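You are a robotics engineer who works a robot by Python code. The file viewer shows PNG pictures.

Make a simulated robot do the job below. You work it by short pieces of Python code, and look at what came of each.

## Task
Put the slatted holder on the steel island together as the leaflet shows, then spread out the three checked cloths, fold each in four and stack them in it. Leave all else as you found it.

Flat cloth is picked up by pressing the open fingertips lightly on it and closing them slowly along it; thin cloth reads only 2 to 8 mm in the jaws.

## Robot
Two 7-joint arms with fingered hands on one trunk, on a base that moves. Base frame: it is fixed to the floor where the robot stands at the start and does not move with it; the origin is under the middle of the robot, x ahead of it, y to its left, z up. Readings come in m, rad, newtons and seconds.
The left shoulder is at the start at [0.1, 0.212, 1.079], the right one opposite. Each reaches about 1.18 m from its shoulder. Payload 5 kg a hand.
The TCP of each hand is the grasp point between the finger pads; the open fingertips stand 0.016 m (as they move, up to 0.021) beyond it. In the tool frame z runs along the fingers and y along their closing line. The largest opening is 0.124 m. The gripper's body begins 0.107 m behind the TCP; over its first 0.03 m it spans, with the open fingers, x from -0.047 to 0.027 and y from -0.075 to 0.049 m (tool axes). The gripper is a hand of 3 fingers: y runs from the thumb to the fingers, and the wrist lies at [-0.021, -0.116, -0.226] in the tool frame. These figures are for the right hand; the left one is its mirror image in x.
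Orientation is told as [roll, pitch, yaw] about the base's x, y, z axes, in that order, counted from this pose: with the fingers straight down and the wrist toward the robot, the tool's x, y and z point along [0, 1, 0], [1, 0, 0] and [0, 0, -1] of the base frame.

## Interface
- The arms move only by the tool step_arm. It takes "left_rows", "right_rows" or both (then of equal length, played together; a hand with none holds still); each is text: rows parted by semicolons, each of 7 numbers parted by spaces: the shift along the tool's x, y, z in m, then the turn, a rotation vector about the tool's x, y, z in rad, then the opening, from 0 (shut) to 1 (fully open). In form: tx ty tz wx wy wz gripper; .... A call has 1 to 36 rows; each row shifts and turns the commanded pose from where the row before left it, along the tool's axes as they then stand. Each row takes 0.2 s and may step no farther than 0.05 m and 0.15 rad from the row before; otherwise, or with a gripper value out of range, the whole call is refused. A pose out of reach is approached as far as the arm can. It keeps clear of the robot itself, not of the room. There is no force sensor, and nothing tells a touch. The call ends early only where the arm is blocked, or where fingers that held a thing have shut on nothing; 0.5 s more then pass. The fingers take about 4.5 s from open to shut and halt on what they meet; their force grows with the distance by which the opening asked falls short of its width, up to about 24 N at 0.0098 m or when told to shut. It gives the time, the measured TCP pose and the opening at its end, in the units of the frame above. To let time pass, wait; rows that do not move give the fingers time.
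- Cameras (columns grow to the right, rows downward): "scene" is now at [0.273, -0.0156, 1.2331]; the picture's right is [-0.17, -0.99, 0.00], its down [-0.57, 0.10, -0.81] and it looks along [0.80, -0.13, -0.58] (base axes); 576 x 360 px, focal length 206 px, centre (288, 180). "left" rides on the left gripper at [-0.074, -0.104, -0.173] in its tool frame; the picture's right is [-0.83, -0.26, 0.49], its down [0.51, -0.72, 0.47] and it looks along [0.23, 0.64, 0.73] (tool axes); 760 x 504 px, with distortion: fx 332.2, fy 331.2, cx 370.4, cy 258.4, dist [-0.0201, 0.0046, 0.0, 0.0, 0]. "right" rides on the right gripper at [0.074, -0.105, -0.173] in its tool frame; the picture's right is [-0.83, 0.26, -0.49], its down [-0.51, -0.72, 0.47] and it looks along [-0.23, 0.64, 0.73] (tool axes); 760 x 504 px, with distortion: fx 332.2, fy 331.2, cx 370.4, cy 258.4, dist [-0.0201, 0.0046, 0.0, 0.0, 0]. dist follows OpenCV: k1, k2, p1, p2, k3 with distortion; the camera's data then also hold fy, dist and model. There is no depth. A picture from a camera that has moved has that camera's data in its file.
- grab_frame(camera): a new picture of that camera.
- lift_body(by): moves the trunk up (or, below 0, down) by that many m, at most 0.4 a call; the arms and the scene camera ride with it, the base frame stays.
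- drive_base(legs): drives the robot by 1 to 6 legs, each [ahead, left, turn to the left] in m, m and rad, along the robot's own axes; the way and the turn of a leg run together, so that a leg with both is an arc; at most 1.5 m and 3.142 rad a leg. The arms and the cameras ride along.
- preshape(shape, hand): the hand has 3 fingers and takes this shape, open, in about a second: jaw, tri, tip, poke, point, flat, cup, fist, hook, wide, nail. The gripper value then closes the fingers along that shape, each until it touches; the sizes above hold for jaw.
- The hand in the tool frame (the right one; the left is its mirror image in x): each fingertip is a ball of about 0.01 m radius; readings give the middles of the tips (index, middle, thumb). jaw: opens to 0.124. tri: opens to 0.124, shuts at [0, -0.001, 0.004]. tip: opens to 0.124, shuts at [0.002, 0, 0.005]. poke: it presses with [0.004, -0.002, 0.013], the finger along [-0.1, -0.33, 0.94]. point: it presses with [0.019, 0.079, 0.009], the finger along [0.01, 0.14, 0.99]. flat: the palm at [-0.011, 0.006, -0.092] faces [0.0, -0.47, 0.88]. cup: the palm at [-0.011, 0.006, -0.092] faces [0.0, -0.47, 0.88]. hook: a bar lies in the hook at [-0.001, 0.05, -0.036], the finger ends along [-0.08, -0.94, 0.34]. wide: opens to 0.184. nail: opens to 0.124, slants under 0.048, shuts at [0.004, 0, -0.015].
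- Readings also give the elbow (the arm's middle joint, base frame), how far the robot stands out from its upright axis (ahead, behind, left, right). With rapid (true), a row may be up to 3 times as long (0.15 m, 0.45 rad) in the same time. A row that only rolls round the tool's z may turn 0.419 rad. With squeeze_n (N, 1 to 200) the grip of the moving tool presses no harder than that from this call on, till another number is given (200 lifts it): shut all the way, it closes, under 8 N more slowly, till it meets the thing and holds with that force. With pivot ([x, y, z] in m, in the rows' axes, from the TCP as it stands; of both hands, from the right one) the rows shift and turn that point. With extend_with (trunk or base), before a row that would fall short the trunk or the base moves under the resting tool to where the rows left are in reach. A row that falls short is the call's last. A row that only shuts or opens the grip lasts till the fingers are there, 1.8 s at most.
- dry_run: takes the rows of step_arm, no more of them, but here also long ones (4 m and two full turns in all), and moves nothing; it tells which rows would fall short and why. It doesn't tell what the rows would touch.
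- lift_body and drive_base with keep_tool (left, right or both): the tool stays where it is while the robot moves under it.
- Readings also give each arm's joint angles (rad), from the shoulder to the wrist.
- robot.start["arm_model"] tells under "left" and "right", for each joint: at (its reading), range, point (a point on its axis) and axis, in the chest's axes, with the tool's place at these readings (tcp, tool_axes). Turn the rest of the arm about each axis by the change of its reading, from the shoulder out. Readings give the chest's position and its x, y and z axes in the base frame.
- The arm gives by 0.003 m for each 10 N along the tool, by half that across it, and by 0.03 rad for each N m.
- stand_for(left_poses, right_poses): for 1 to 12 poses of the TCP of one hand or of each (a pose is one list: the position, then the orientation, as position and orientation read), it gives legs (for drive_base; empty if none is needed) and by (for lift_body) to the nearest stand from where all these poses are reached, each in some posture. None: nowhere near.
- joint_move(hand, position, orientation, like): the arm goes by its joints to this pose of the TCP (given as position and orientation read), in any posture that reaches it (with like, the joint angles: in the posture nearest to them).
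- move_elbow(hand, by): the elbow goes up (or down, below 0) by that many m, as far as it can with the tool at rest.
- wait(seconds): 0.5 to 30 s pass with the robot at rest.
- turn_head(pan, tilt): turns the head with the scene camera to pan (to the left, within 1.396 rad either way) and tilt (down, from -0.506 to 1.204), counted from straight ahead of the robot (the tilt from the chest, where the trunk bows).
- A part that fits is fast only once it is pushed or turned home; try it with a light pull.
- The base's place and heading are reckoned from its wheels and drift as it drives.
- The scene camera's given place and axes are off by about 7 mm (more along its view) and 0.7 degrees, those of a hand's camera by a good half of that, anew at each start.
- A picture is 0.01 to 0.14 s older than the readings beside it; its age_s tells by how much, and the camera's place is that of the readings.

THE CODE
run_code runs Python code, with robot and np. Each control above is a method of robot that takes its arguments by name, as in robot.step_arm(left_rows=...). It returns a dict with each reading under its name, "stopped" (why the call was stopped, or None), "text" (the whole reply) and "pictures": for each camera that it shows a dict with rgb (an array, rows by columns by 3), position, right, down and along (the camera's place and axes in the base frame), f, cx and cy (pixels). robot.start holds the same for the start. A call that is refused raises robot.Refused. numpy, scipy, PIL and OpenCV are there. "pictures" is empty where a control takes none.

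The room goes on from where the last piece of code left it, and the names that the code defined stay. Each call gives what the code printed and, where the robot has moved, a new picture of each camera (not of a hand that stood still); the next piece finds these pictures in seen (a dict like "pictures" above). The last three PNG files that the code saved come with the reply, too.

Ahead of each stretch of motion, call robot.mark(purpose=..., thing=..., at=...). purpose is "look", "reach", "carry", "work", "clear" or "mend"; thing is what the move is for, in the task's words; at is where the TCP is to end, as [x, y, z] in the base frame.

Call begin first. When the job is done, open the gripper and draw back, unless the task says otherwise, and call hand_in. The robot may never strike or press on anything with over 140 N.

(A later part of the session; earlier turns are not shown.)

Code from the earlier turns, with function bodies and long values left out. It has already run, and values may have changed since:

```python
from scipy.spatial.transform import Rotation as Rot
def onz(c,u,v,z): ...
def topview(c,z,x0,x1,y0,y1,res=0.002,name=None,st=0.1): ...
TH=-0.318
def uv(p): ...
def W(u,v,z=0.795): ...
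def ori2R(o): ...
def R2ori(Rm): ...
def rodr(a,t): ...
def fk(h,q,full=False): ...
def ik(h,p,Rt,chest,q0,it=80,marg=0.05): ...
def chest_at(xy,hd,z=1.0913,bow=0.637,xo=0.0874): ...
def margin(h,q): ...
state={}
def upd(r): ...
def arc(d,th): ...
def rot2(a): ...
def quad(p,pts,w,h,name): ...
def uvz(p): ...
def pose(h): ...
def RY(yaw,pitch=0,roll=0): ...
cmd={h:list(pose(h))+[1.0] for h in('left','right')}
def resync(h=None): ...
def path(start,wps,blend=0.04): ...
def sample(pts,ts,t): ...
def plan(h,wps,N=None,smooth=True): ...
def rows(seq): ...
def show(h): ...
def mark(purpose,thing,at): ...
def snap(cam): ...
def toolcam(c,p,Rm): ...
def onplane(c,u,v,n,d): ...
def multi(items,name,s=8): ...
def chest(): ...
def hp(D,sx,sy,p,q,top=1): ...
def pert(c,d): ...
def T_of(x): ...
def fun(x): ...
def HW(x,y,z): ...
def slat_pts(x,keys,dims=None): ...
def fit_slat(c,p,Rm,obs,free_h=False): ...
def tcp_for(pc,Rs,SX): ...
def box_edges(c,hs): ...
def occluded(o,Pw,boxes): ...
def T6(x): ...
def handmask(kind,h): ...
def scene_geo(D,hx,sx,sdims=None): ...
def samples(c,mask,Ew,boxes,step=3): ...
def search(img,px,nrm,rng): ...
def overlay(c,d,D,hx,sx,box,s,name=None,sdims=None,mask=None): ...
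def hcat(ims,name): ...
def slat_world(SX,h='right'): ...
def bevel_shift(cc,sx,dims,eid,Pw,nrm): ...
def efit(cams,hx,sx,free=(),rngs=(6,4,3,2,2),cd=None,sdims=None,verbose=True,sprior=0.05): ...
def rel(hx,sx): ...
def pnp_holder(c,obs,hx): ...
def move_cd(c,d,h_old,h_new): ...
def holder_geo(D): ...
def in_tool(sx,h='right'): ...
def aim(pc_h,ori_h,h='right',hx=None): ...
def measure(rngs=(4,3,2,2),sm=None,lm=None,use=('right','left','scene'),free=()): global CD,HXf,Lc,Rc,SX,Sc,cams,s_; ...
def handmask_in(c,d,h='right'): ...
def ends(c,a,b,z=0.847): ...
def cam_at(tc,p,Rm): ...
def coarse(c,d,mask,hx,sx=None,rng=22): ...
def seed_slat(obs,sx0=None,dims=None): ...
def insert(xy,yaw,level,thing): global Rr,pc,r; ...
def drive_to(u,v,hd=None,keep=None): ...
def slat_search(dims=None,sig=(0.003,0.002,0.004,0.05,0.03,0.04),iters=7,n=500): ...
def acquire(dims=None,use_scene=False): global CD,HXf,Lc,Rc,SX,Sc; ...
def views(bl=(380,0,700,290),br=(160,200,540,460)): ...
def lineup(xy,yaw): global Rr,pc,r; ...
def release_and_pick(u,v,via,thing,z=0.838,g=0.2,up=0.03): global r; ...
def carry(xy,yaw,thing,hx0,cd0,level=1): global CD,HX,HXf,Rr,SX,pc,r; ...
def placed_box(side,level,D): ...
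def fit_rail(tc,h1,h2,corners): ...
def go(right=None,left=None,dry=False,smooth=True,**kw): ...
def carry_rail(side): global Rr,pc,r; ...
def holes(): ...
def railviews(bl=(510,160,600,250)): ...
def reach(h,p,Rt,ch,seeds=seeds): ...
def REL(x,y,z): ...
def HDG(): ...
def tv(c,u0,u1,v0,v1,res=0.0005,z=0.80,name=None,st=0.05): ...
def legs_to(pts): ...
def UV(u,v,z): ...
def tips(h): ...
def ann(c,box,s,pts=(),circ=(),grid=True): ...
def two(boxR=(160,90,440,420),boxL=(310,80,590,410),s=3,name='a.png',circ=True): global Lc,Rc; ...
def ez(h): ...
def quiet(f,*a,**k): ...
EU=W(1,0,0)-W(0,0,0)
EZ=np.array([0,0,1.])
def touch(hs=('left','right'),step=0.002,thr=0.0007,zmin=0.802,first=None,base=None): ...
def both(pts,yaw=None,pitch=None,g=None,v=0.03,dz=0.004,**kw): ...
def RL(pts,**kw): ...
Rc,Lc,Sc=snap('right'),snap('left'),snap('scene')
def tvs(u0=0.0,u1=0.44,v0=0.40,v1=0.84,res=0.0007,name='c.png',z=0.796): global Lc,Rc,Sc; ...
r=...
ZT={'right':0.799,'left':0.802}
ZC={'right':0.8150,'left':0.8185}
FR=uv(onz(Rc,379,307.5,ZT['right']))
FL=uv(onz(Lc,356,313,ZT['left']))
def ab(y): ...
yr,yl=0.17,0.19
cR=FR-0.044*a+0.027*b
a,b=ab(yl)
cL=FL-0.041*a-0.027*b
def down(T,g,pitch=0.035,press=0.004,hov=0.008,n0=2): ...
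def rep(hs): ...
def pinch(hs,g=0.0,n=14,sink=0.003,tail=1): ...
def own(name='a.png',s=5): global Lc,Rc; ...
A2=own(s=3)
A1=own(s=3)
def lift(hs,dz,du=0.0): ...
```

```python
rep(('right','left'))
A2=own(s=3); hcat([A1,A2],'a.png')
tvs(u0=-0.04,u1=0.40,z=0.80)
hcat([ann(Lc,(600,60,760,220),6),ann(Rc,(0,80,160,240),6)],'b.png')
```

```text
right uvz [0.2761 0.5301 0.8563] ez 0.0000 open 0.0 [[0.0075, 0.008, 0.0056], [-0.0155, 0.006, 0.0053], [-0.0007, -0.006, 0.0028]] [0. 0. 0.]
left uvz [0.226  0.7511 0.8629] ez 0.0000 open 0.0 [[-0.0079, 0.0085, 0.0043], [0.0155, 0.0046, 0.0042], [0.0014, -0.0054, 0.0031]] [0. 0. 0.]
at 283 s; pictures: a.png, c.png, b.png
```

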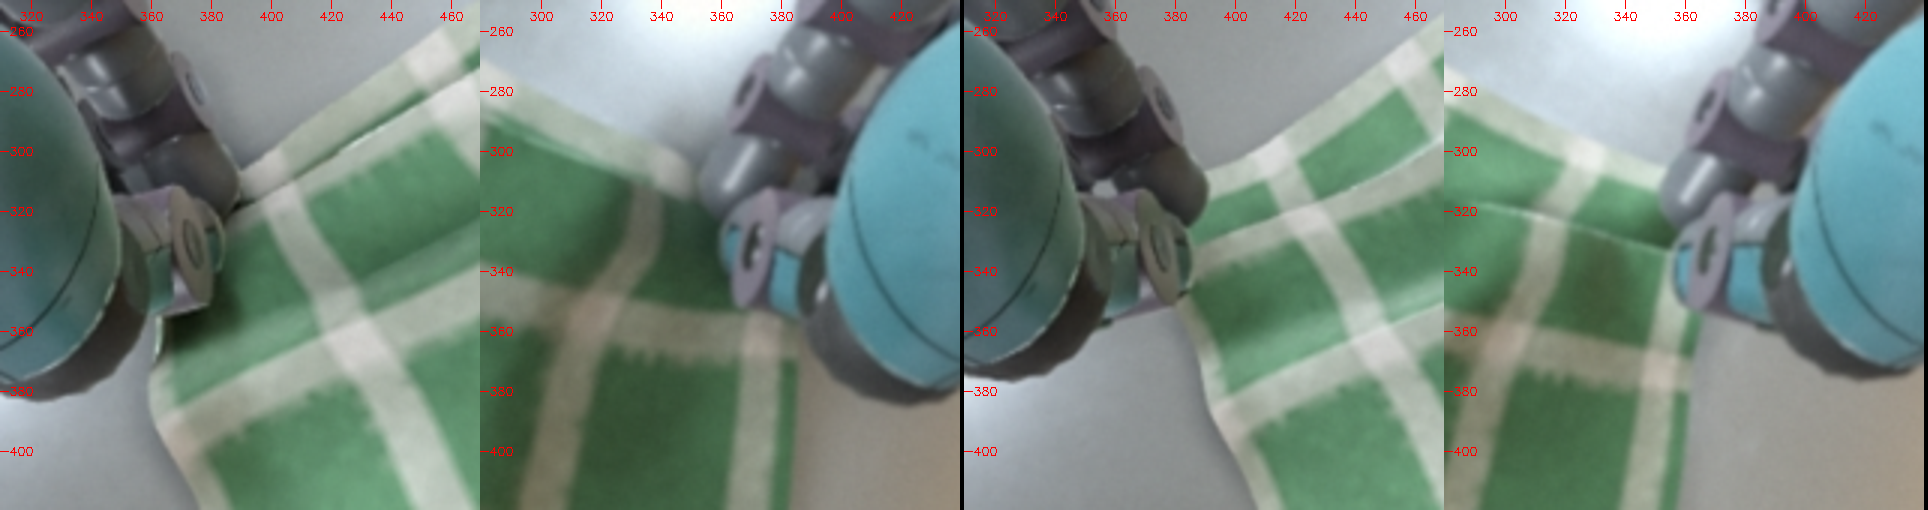

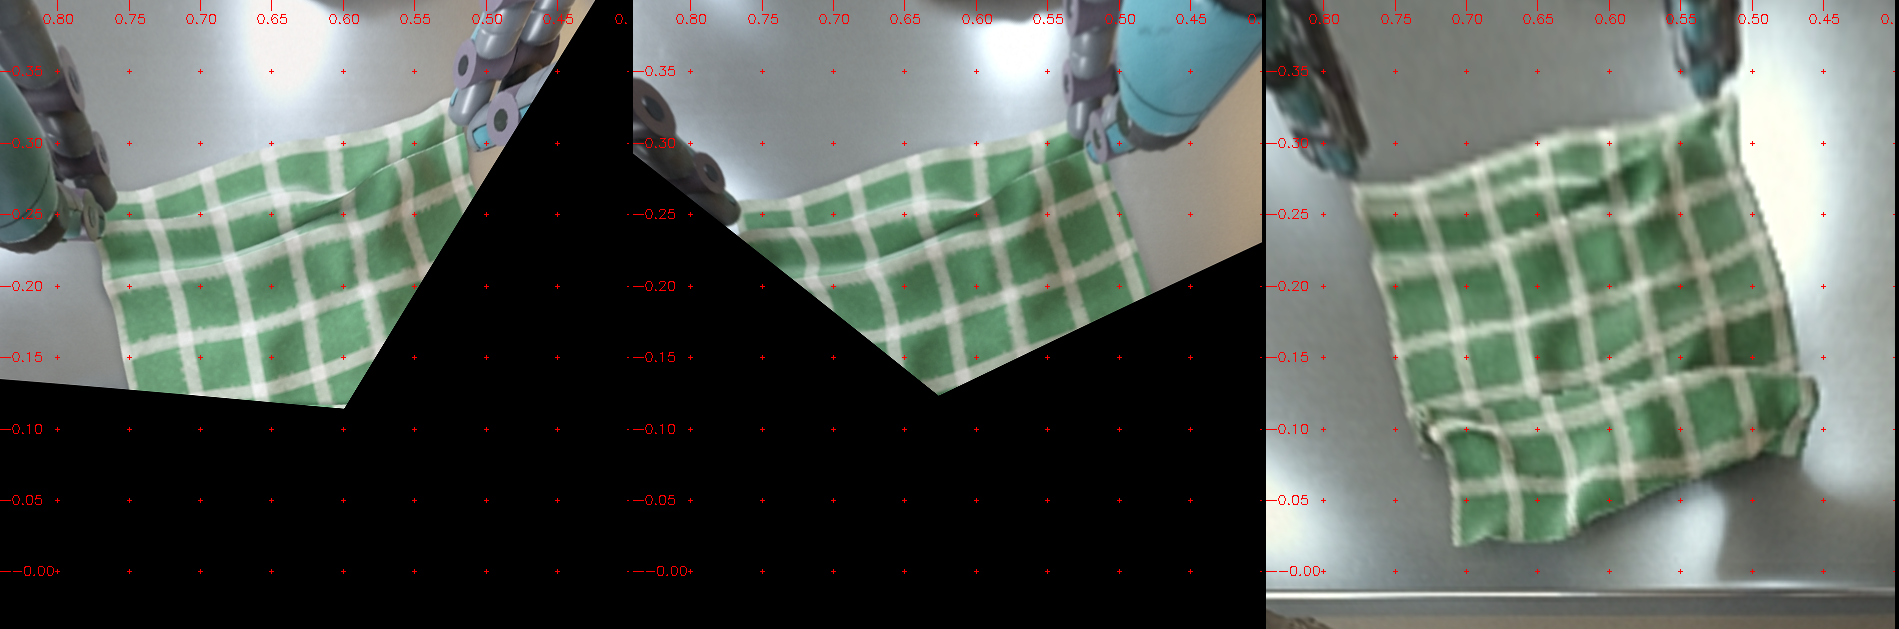

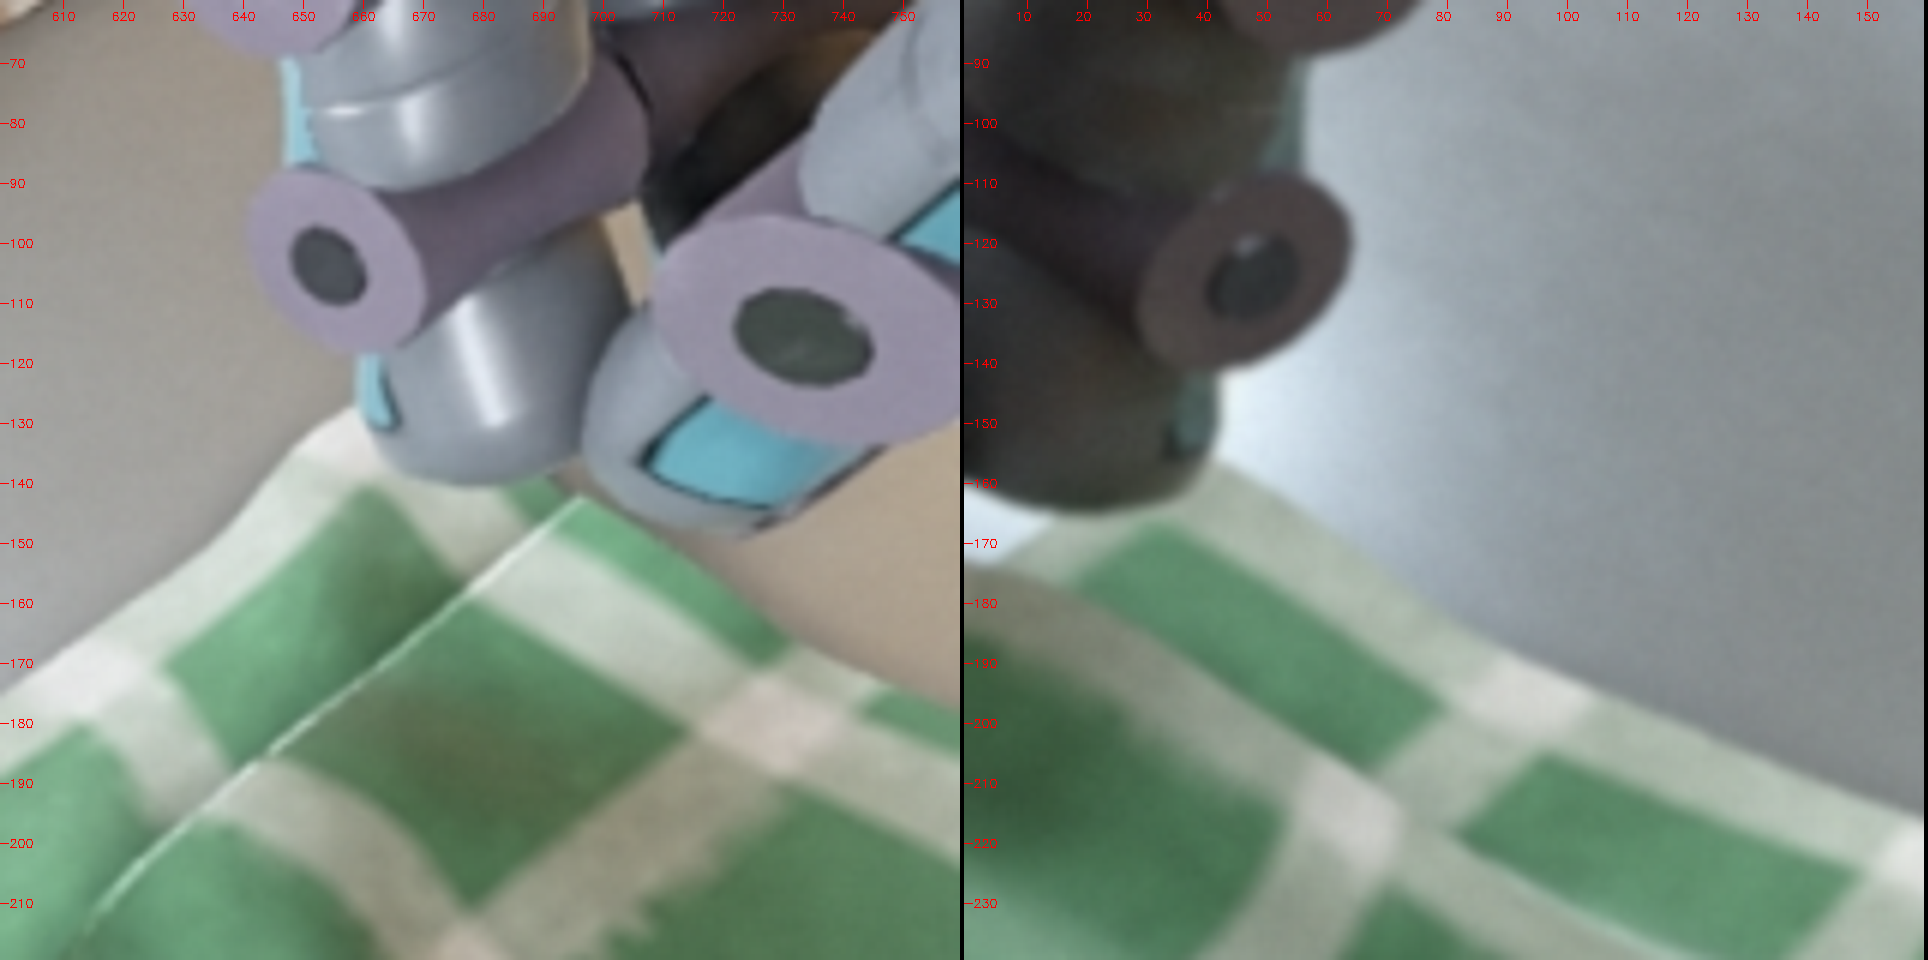

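```python
ZC={'right':0.8135,'left':0.8185}
FR=np.array([0.322,0.513]); FL=np.array([0.257,0.777]); yr,yl=0.26,0.19
a,b=ab(yr); cR=FR-0.060*a+0.027*b
a,b=ab(yl); cL=FL-0.058*a-0.027*b
mark("mend","green checked cloth",W(*((cR+cL)/2),0.812))
down({'right':(cR,yr),'left':(cL,yl)},0.66,pitch=0.02,press=0.004,n0=10)
def own(s=3):
    global Rc,Lc
    Rc,Lc=snap('right'),snap('left')
    return np.concatenate([ann(Lc,(310,240,470,430),s),ann(Rc,(280,240,440,430),s)],1)
A1=own()
pinch(('right','left'),g=0.30,n=11,sink=0.0015,tail=0)
A2=own(); hcat([A1,A2],'a.png')
hcat([ann(Lc,(600,60,760,220),6),ann(Rc,(0,80,160,240),6)],'b.png')
```

```text
right uvz [0.2562 0.5239 0.8141] ez 0.0046 open 0.0794 [[0.0095, 0.0513, 0.005], [-0.0163, 0.0502, 0.0039], [0.0, -0.0502, 0.0043]] [-0.015 -0.002  0.003]
left uvz [0.205  0.7391 0.8195] ez 0.0050 open 0.0796 [[-0.0096, 0.0521, 0.0049], [0.0154, 0.0518, 0.0034], [0.0, -0.0508, 0.0039]] [-0.017 -0.002 -0.001]
Traceback (most recent call last):
  File "code133", line 12, in <module>
    pinch(('right','left'),g=0.30,n=11,sink=0.0015,tail=0)
    ~~~~~^^^^^^^^^^^^^^^^^^^^^^^^^^^^^^^^^^^^^^^^^^^^^^^^^
  File "code129", line 16, in pinch
    quiet(go,smooth=False,**w); rep(hs)
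    ~~~~~^^^^^^^^^^^^^^^^^^^^^
  File "code109", line 4, in quiet
    with contextlib.redirect_stdout(io.StringIO()): return f(*a,**k)
                                                           ~^^^^^^^^
  File "code79", line 15, in go
    raise RuntimeError(r['stopped'])
RuntimeError: stopped in row 7 (left hand): the held thing left the tool; the commanded pose is now the measured one
at 291 s; pictures: scene, right, left
```

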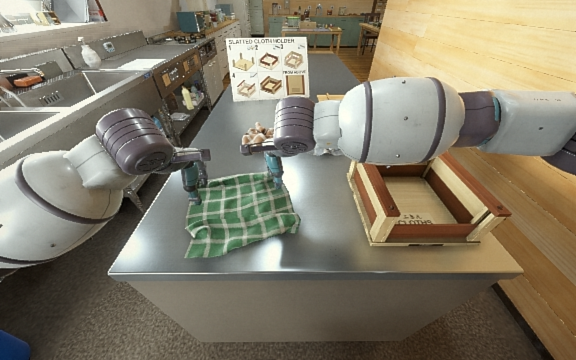

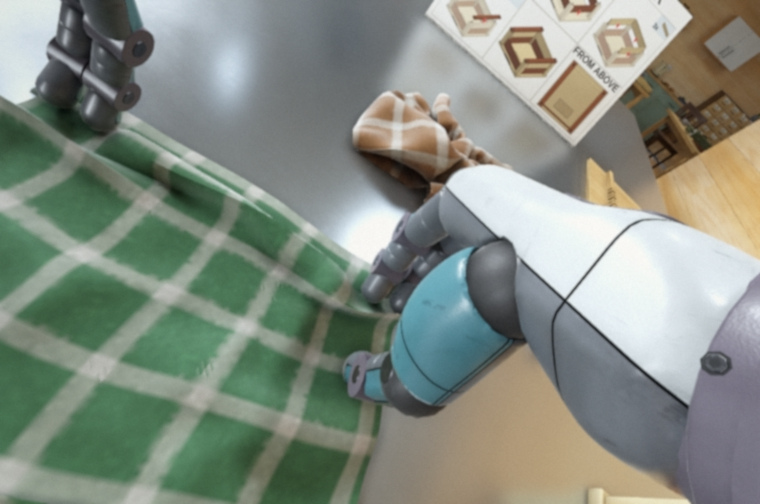

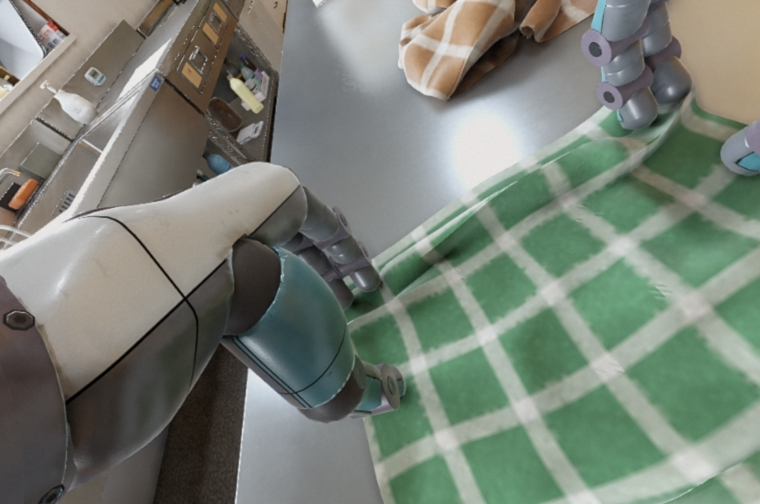

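```python
rep(('right','left')); print(cmd['left'][2],cmd['right'][2])
A2=own(); hcat([A1,A2],'a.png')
hcat([ann(Lc,(580,40,760,220),5),ann(Rc,(0,60,180,240),5)],'b.png')
print(r['text'][:1500] if False else '')
```

```text
right uvz [0.2583 0.5237 0.814 ] ez 0.0000 open 0.0465 [[0.0072, 0.0315, 0.0043], [-0.0153, 0.0344, 0.0046], [0.0002, -0.0292, 0.0029]] [0. 0. 0.]
left uvz [0.2066 0.7392 0.8203] ez 0.0000 open 0.0534 [[-0.009, 0.0377, 0.006], [0.0159, 0.0359, 0.0048], [0.0003, -0.0364, 0.0034]] [0. 0. 0.]
0.3 0.3
at 292 s; pictures: a.png, b.png
```

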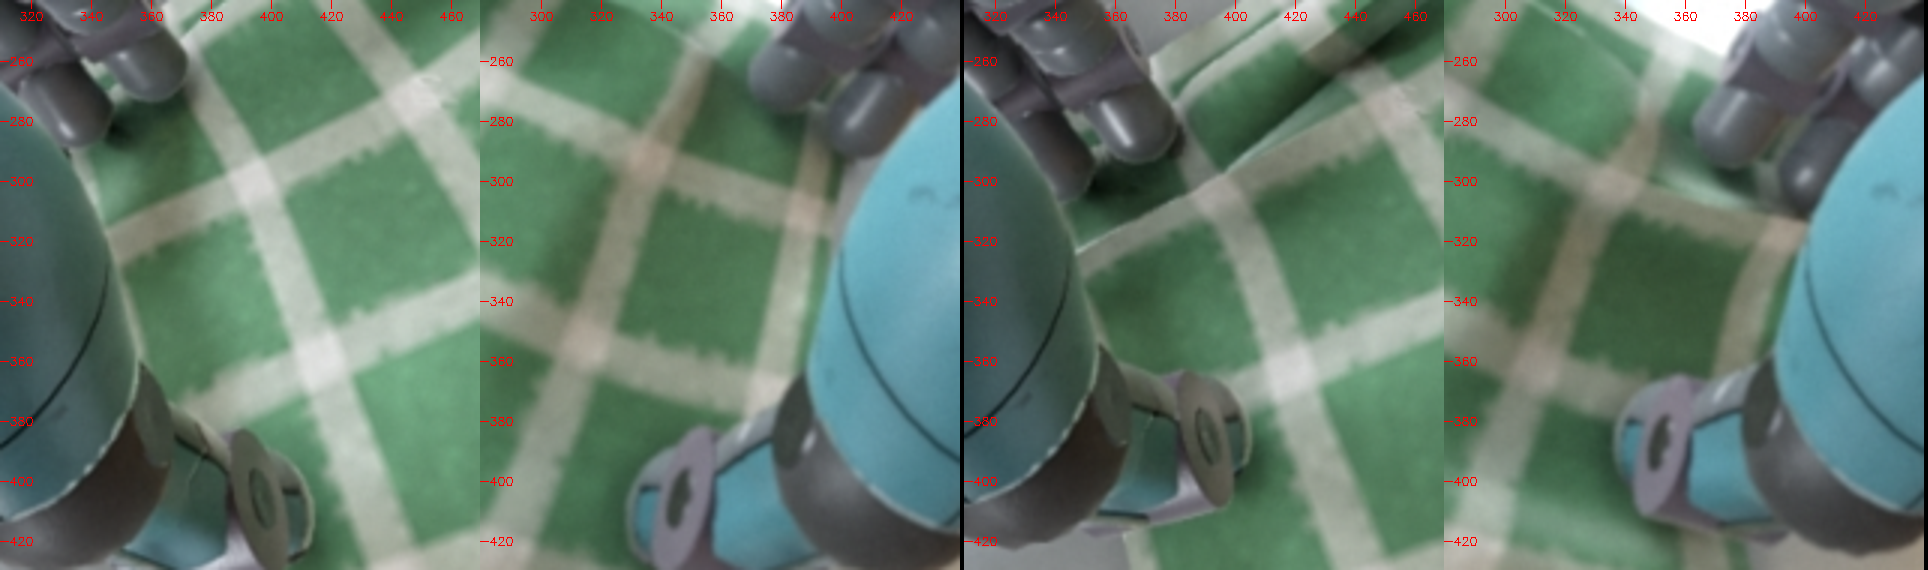

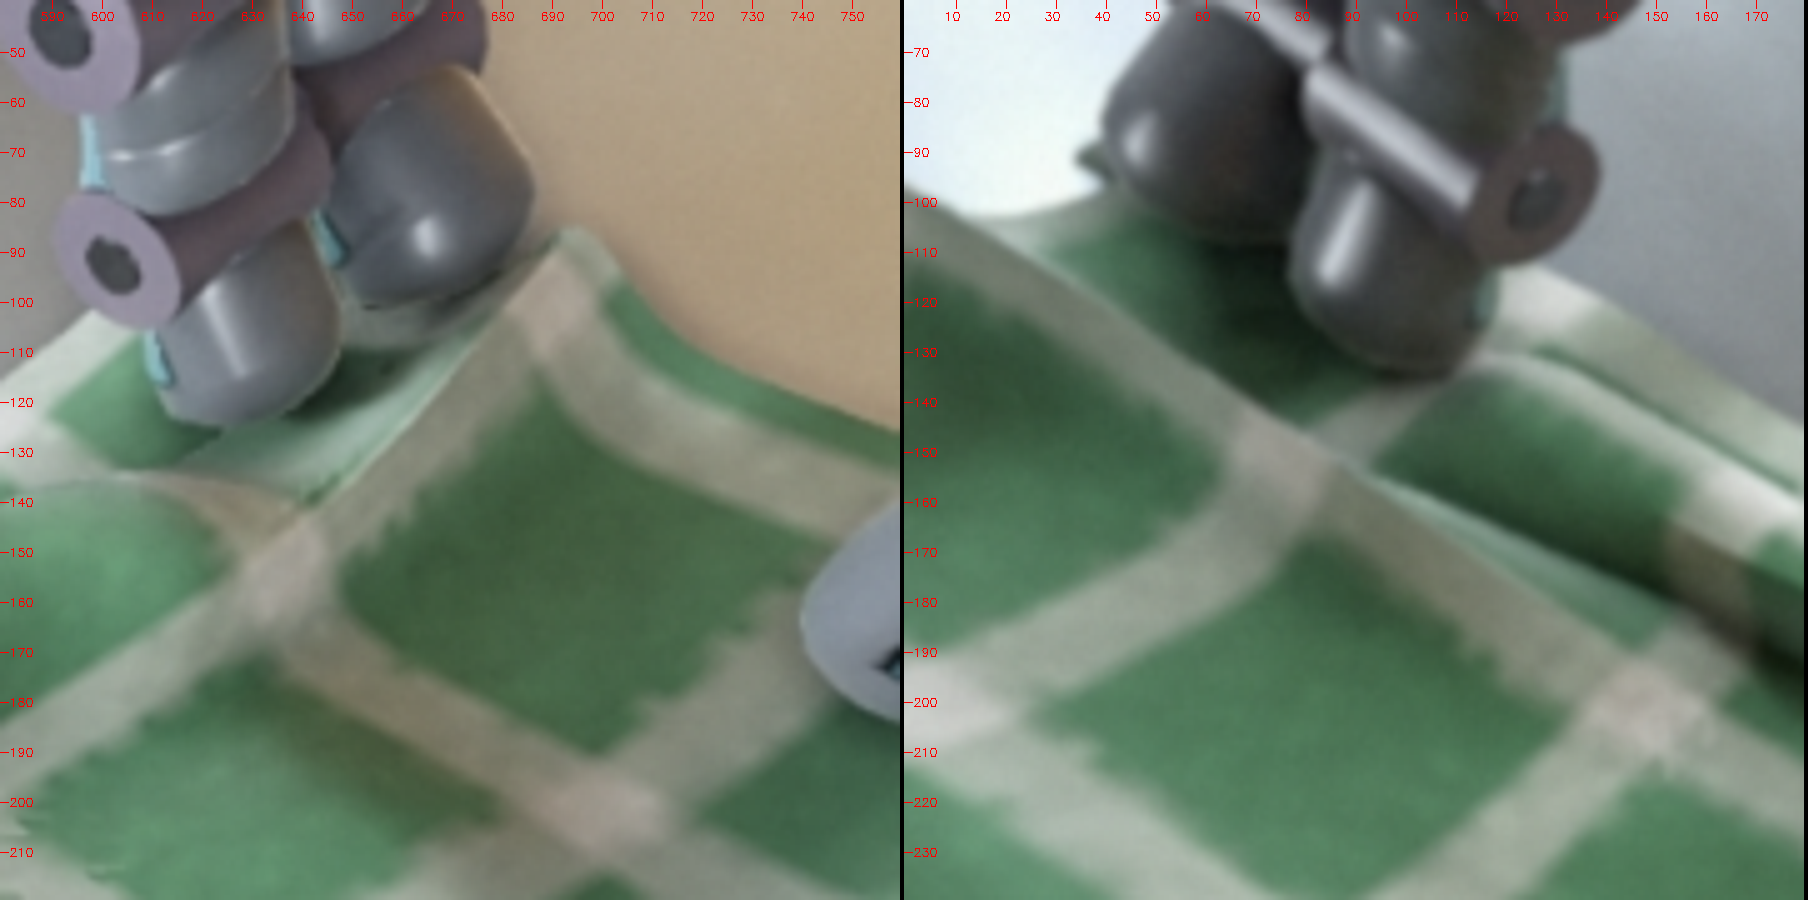

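```python
def dry_pose(h,seq):
    """seq of (p,R): long rows for dry run"""
    p0,R0=cmd[h][0],cmd[h][1]; out=[]
    for p,Rm in seq:
        out.append(' '.join('%.5f'%x for x in np.r_[R0.T@(p-p0),Rot.from_matrix(R0.T@Rm).as_rotvec(),0.3])); p0,R0=p,Rm
    return robot.dry_run(**{h+'_rows':';'.join(out)})['text']
for h,s in(('right',1),('left',-1)):
  for pit in(-0.55,-0.8):
    for yaw in(0,0.3,0.6):
        res=[]
        for x in(0.6,0.68,0.76,0.84):
            t=dry_pose(h,[(REL(0.8,-s*0.12,0.9),RY(HDG()+s*yaw,0)),(REL(x,-s*0.12,0.795),RY(HDG()+s*yaw,pit))])
            res.append('#' if 'every row' in t else '.')
        print(h,pit,yaw,''.join(res))
print(t)
```

```text
right -0.55 0 ....
right -0.55 0.3 .###
right -0.55 0.6 ####
right -0.8 0 ....
right -0.8 0.3 ...#
right -0.8 0.6 ####
left -0.55 0 ....
left -0.55 0.3 .###
left -0.55 0.6 ####
left -0.8 0 ....
left -0.8 0.3 .###
left -0.8 0.6 ####
every row is in reach
left fingertips at the last pose, as now bent (base frame): [[1.179, 0.23, 0.815], [1.197, 0.244, 0.815], [1.153, 0.277, 0.764]]
at 292 s; pictures: scene, right
```

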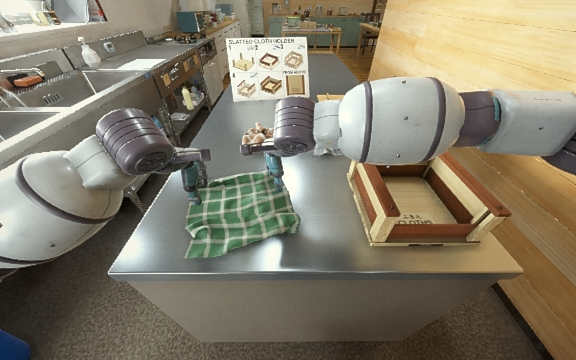

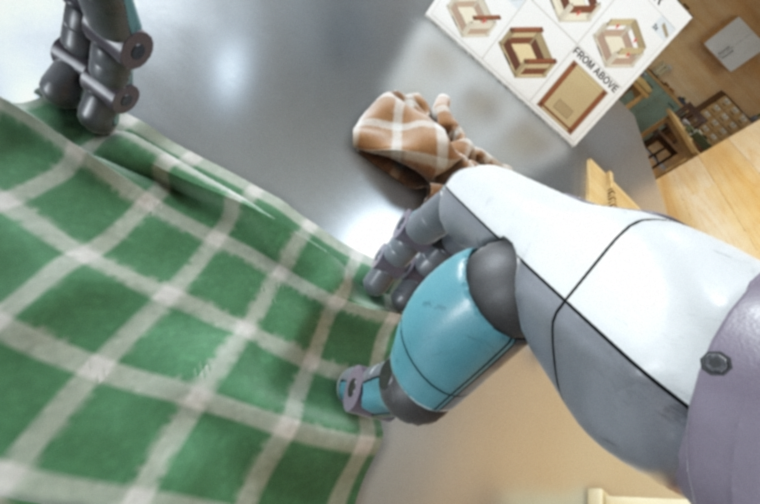

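```python
rep(('right','left'))
tvs(u0=0.10,u1=0.40,v0=0.46,v1=0.82,res=0.00057,z=0.80)
print([uvz(t) for t in tips('left')],[uvz(t) for t in tips('right')])
```

```text
right uvz [0.2583 0.5237 0.814 ] ez 0.0000 open 0.0465 [[0.0072, 0.0315, 0.0043], [-0.0153, 0.0344, 0.0046], [0.0002, -0.0292, 0.0029]] [0. 0. 0.]
left uvz [0.2066 0.7392 0.8203] ez 0.0000 open 0.0534 [[-0.009, 0.0377, 0.006], [0.0159, 0.0359, 0.0048], [0.0003, -0.0364, 0.0034]] [0. 0. 0.]
[array([0.2454, 0.7374, 0.8144]), array([0.2389, 0.7616, 0.8156]), array([0.1709, 0.7326, 0.8168])] [array([0.2869, 0.5387, 0.8097]), array([0.2955, 0.5177, 0.8094]), array([0.23  , 0.5165, 0.8111])]
at 292 s; pictures: c.png
```

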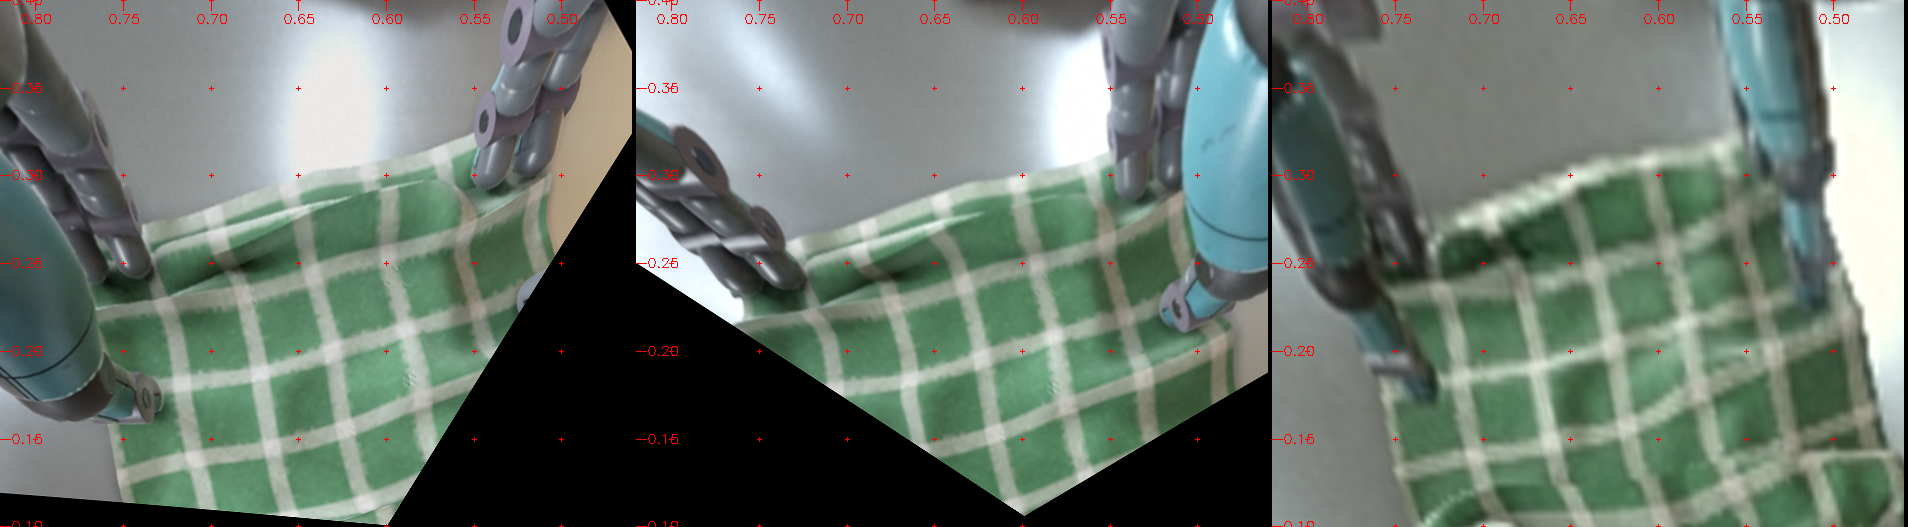

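```python
def pinch(hs,g=0.0,rate=0.03,sink=0.003,tail=1,dpitch=0.0,du=0.0):
    tgt={h:(cmd[h][0]-sink*EZ+du*(cmd[h][1][:,1]*[1,1,0]),Rot.from_rotvec(dpitch*cmd[h][1][:,0]).as_matrix()@cmd[h][1]) for h in hs}
    for k in range(5):
        n=max(2,int(np.ceil(max(cmd[h][2]-g for h in hs)/rate)))
        w={h:[dict(p=tgt[h][0],R=tgt[h][1],g=g,n=n)]+([dict(n=tail)] if tail else []) for h in hs}
        if k:
            for h in hs: w[h].insert(0,dict(p=np.r_[cmd[h][0][:2],tgt[h][0][2]+0.001],R=tgt[h][1],n=1))
        try: quiet(go,smooth=False,**w); break
        except RuntimeError as e:
            print('  stop:',e); rep(hs)
            if 'left the tool' not in str(e): raise
            for h in hs: cmd[h][2]=max(g,min(1,state[h+'_opening']/0.124))
    rep(hs)
a,b=ab(yr); cR=np.array([0.292,0.529])-0.043*a
a,b=ab(yl); cL=np.array([0.244,0.749])-0.043*a
cmd['right'][2]=0.38; cmd['left'][2]=0.43
for h in('right','left'): cmd[h][0]=cmd[h][0]
w={h:[dict(p=cmd[h][0]+0.007*EZ,n=1),dict(p=W(*c,ZC[h]+0.008),R=RY(TH+y,-0.03),g=0.54,n=3),dict(p=W(*c,ZC[h]-0.003),n=2)] for h,(c,y) in {'right':(cR,yr),'left':(cL,yl)}.items()}
quiet(go,smooth=False,**w); rep(('right','left'))
A1=own()
pinch(('right','left'),g=0.26,sink=0.0015,tail=0)
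A2=own(); hcat([A1,A2],'a.png')
hcat([ann(Lc,(580,40,760,220),5),ann(Rc,(0,60,180,240),5)],'b.png')
```

```text
right uvz [0.2497 0.5184 0.8138] ez 0.0033 open 0.0645 [[0.0089, 0.0428, 0.0047], [-0.0161, 0.0432, 0.0053], [-0.0001, -0.0446, 0.0028]] [ 0.014  -0.0001  0.003 ]
left uvz [0.2008 0.7417 0.8188] ez 0.0033 open 0.0656 [[-0.0088, 0.0435, 0.006], [0.0156, 0.0426, 0.0036], [-0.0001, -0.0442, 0.0029]] [ 0.008   0.0021 -0.002 ]
right uvz [0.2502 0.5187 0.8122] ez 0.0032 open 0.029 [[0.0078, 0.0199, 0.0037], [-0.0167, 0.0225, 0.0031], [0.0009, -0.015, 0.001]] [ 0.005  -0.0001  0.003 ]
left uvz [0.2012 0.7415 0.8193] ez 0.0053 open 0.032 [[-0.0089, 0.0258, 0.0049], [0.0156, 0.0252, 0.0051], [-0.0008, -0.0266, 0.0042]] [ 0.008   0.0001 -0.002 ]
at 298 s; pictures: scene, right, left, a.png, b.png
```

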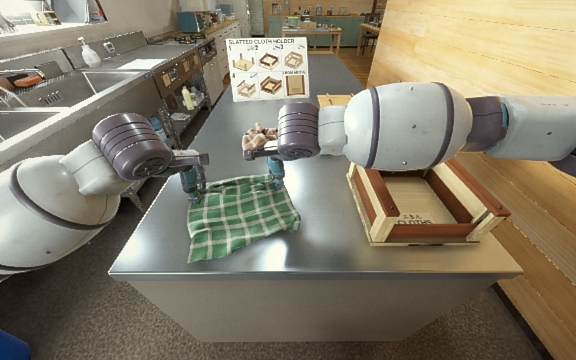

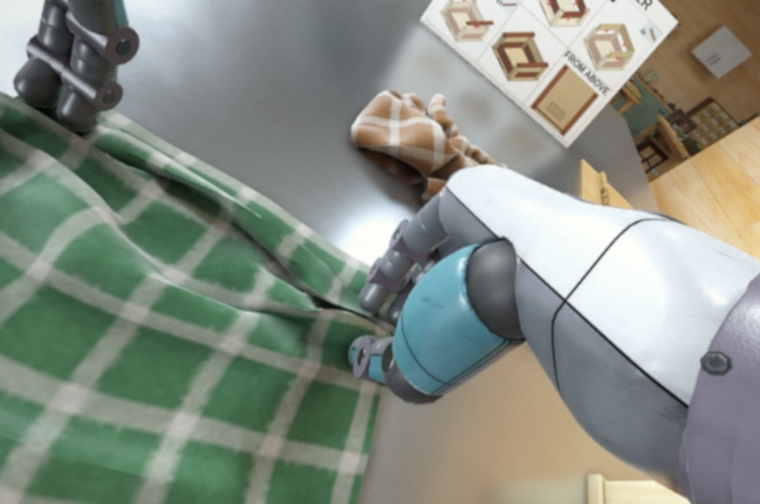

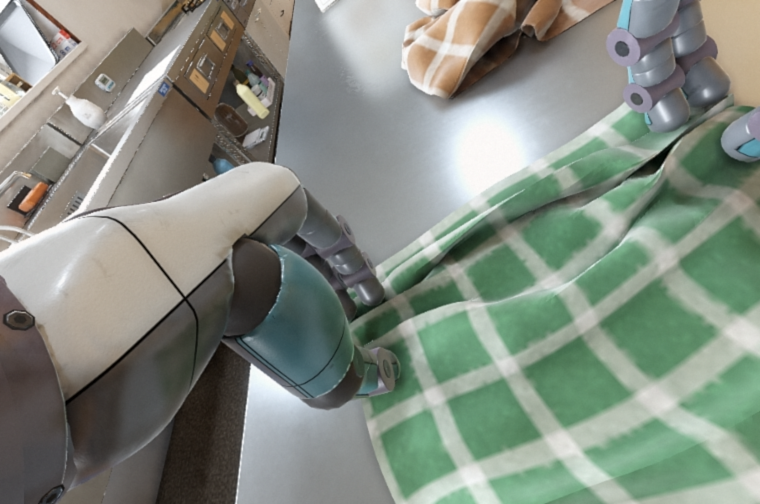

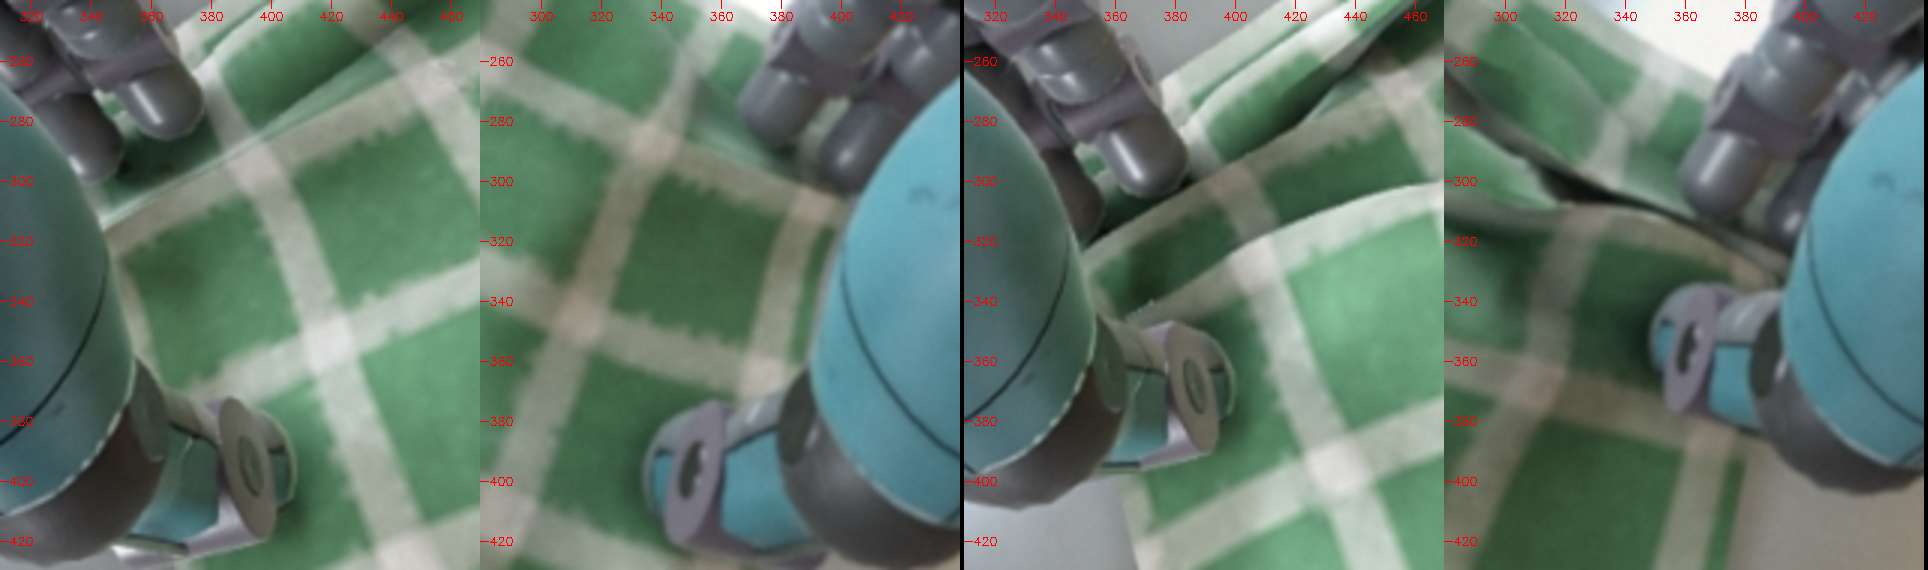

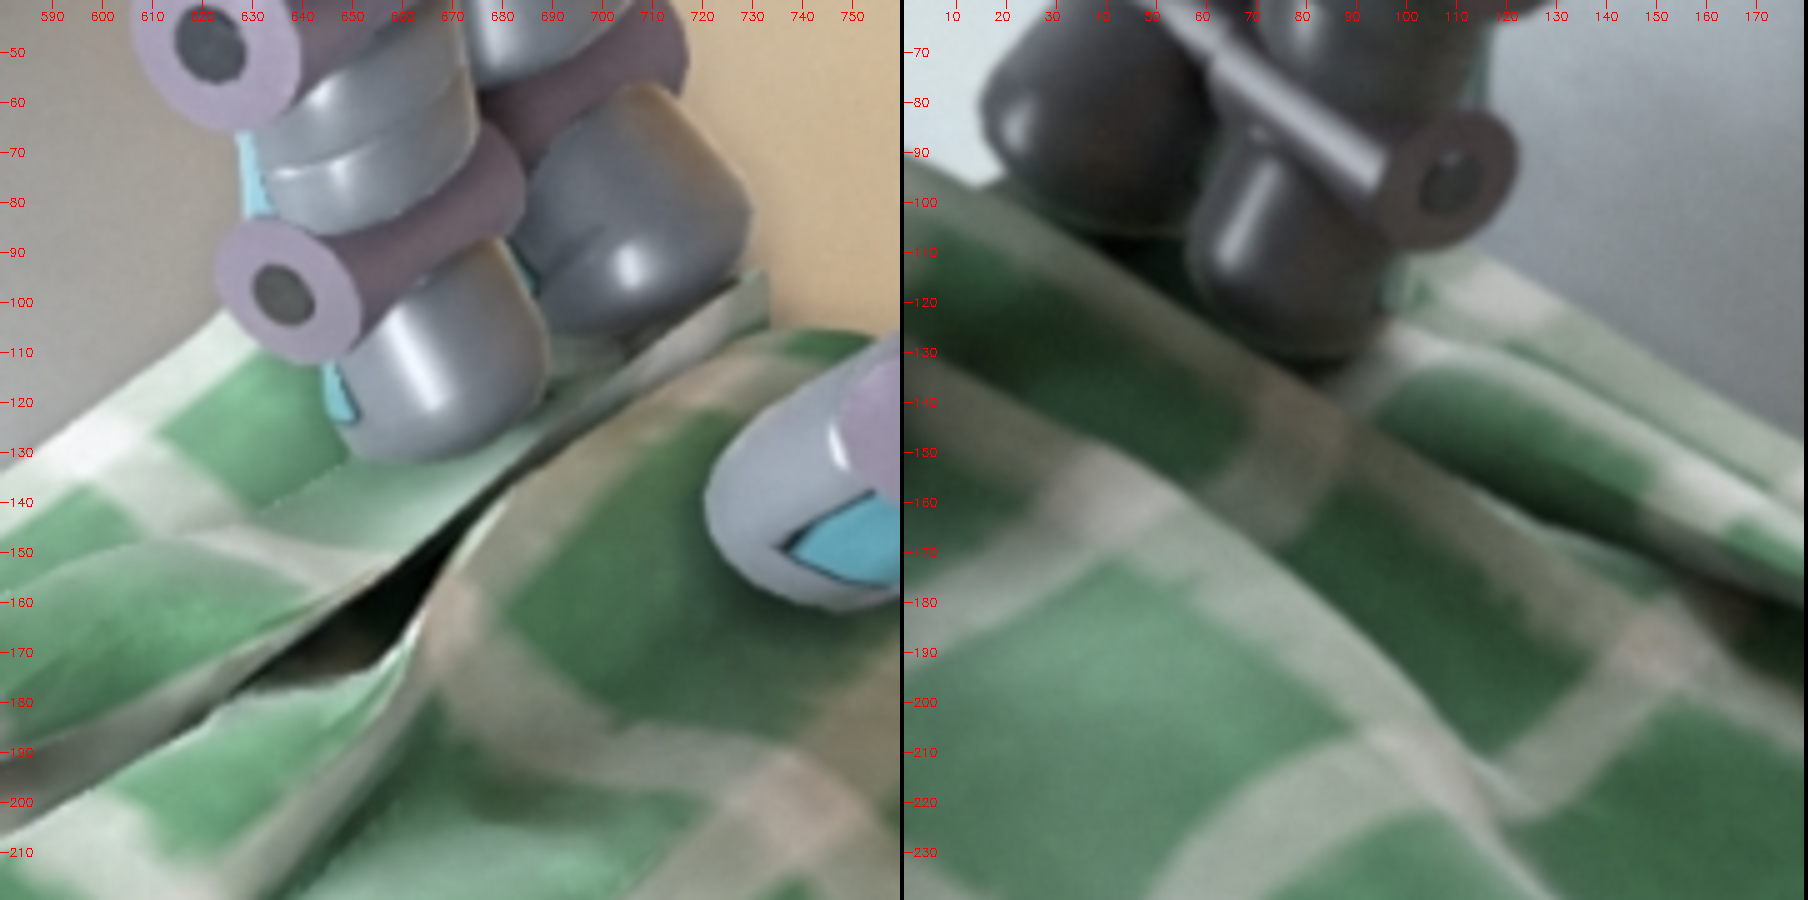

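```python
pinch(('right','left'),g=0.0,sink=0.0015,tail=2)
A1=own()
B1=np.concatenate([ann(Lc,(600,60,760,220),3),ann(Rc,(0,60,160,220),3)],1)
mark("work","green checked cloth",W(0.25,0.60,0.82))
def lift(hs,dz,du=0.0):
    w={h:[dict(p=cmd[h][0]+0.016*EZ,v=0.006),dict(p=cmd[h][0]+dz*EZ+du*EU,v=0.014)] for h in hs}
    try: quiet(go,**w)
    except RuntimeError as e: print('stop:',e)
    rep(hs)
lift(('right','left'),0.055,-0.005)
A2=own(); hcat([A1,A2],'a.png')
B2=np.concatenate([ann(Lc,(600,60,760,220),3),ann(Rc,(0,60,160,220),3)],1); hcat([B1,B2],'b.png')
```

```text
right uvz [0.2496 0.5194 0.8126] ez 0.0051 open 0.0081 [[0.0082, 0.0137, 0.004], [-0.0159, 0.0084, 0.0017], [0.001, -0.0044, 0.0002]] [0.001 0.005 0.001]
left uvz [0.2011 0.741  0.8181] ez 0.0056 open 0.0074 [[-0.0081, 0.0118, 0.0038], [0.0156, 0.0079, 0.003], [-0.001, -0.0078, 0.0008]] [-0.002  -0.0019 -0.002 ]
right uvz [0.2453 0.5185 0.862 ] ez -0.0005 open 0.0044 [[0.0096, 0.0133, 0.0056], [-0.016, 0.008, 0.0027], [0.0019, -0.0058, 0.0013]] [ 0.007  -0.0001  0.003 ]
left uvz [0.1964 0.7419 0.866 ] ez -0.0015 open 0.0035 [[-0.0093, 0.0123, 0.0052], [0.0153, 0.0062, 0.003], [-0.0018, -0.0069, 0.0022]] [ 0.009  0.001 -0.001]
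at 303 s; pictures: scene, right, left, a.png, b.png
```

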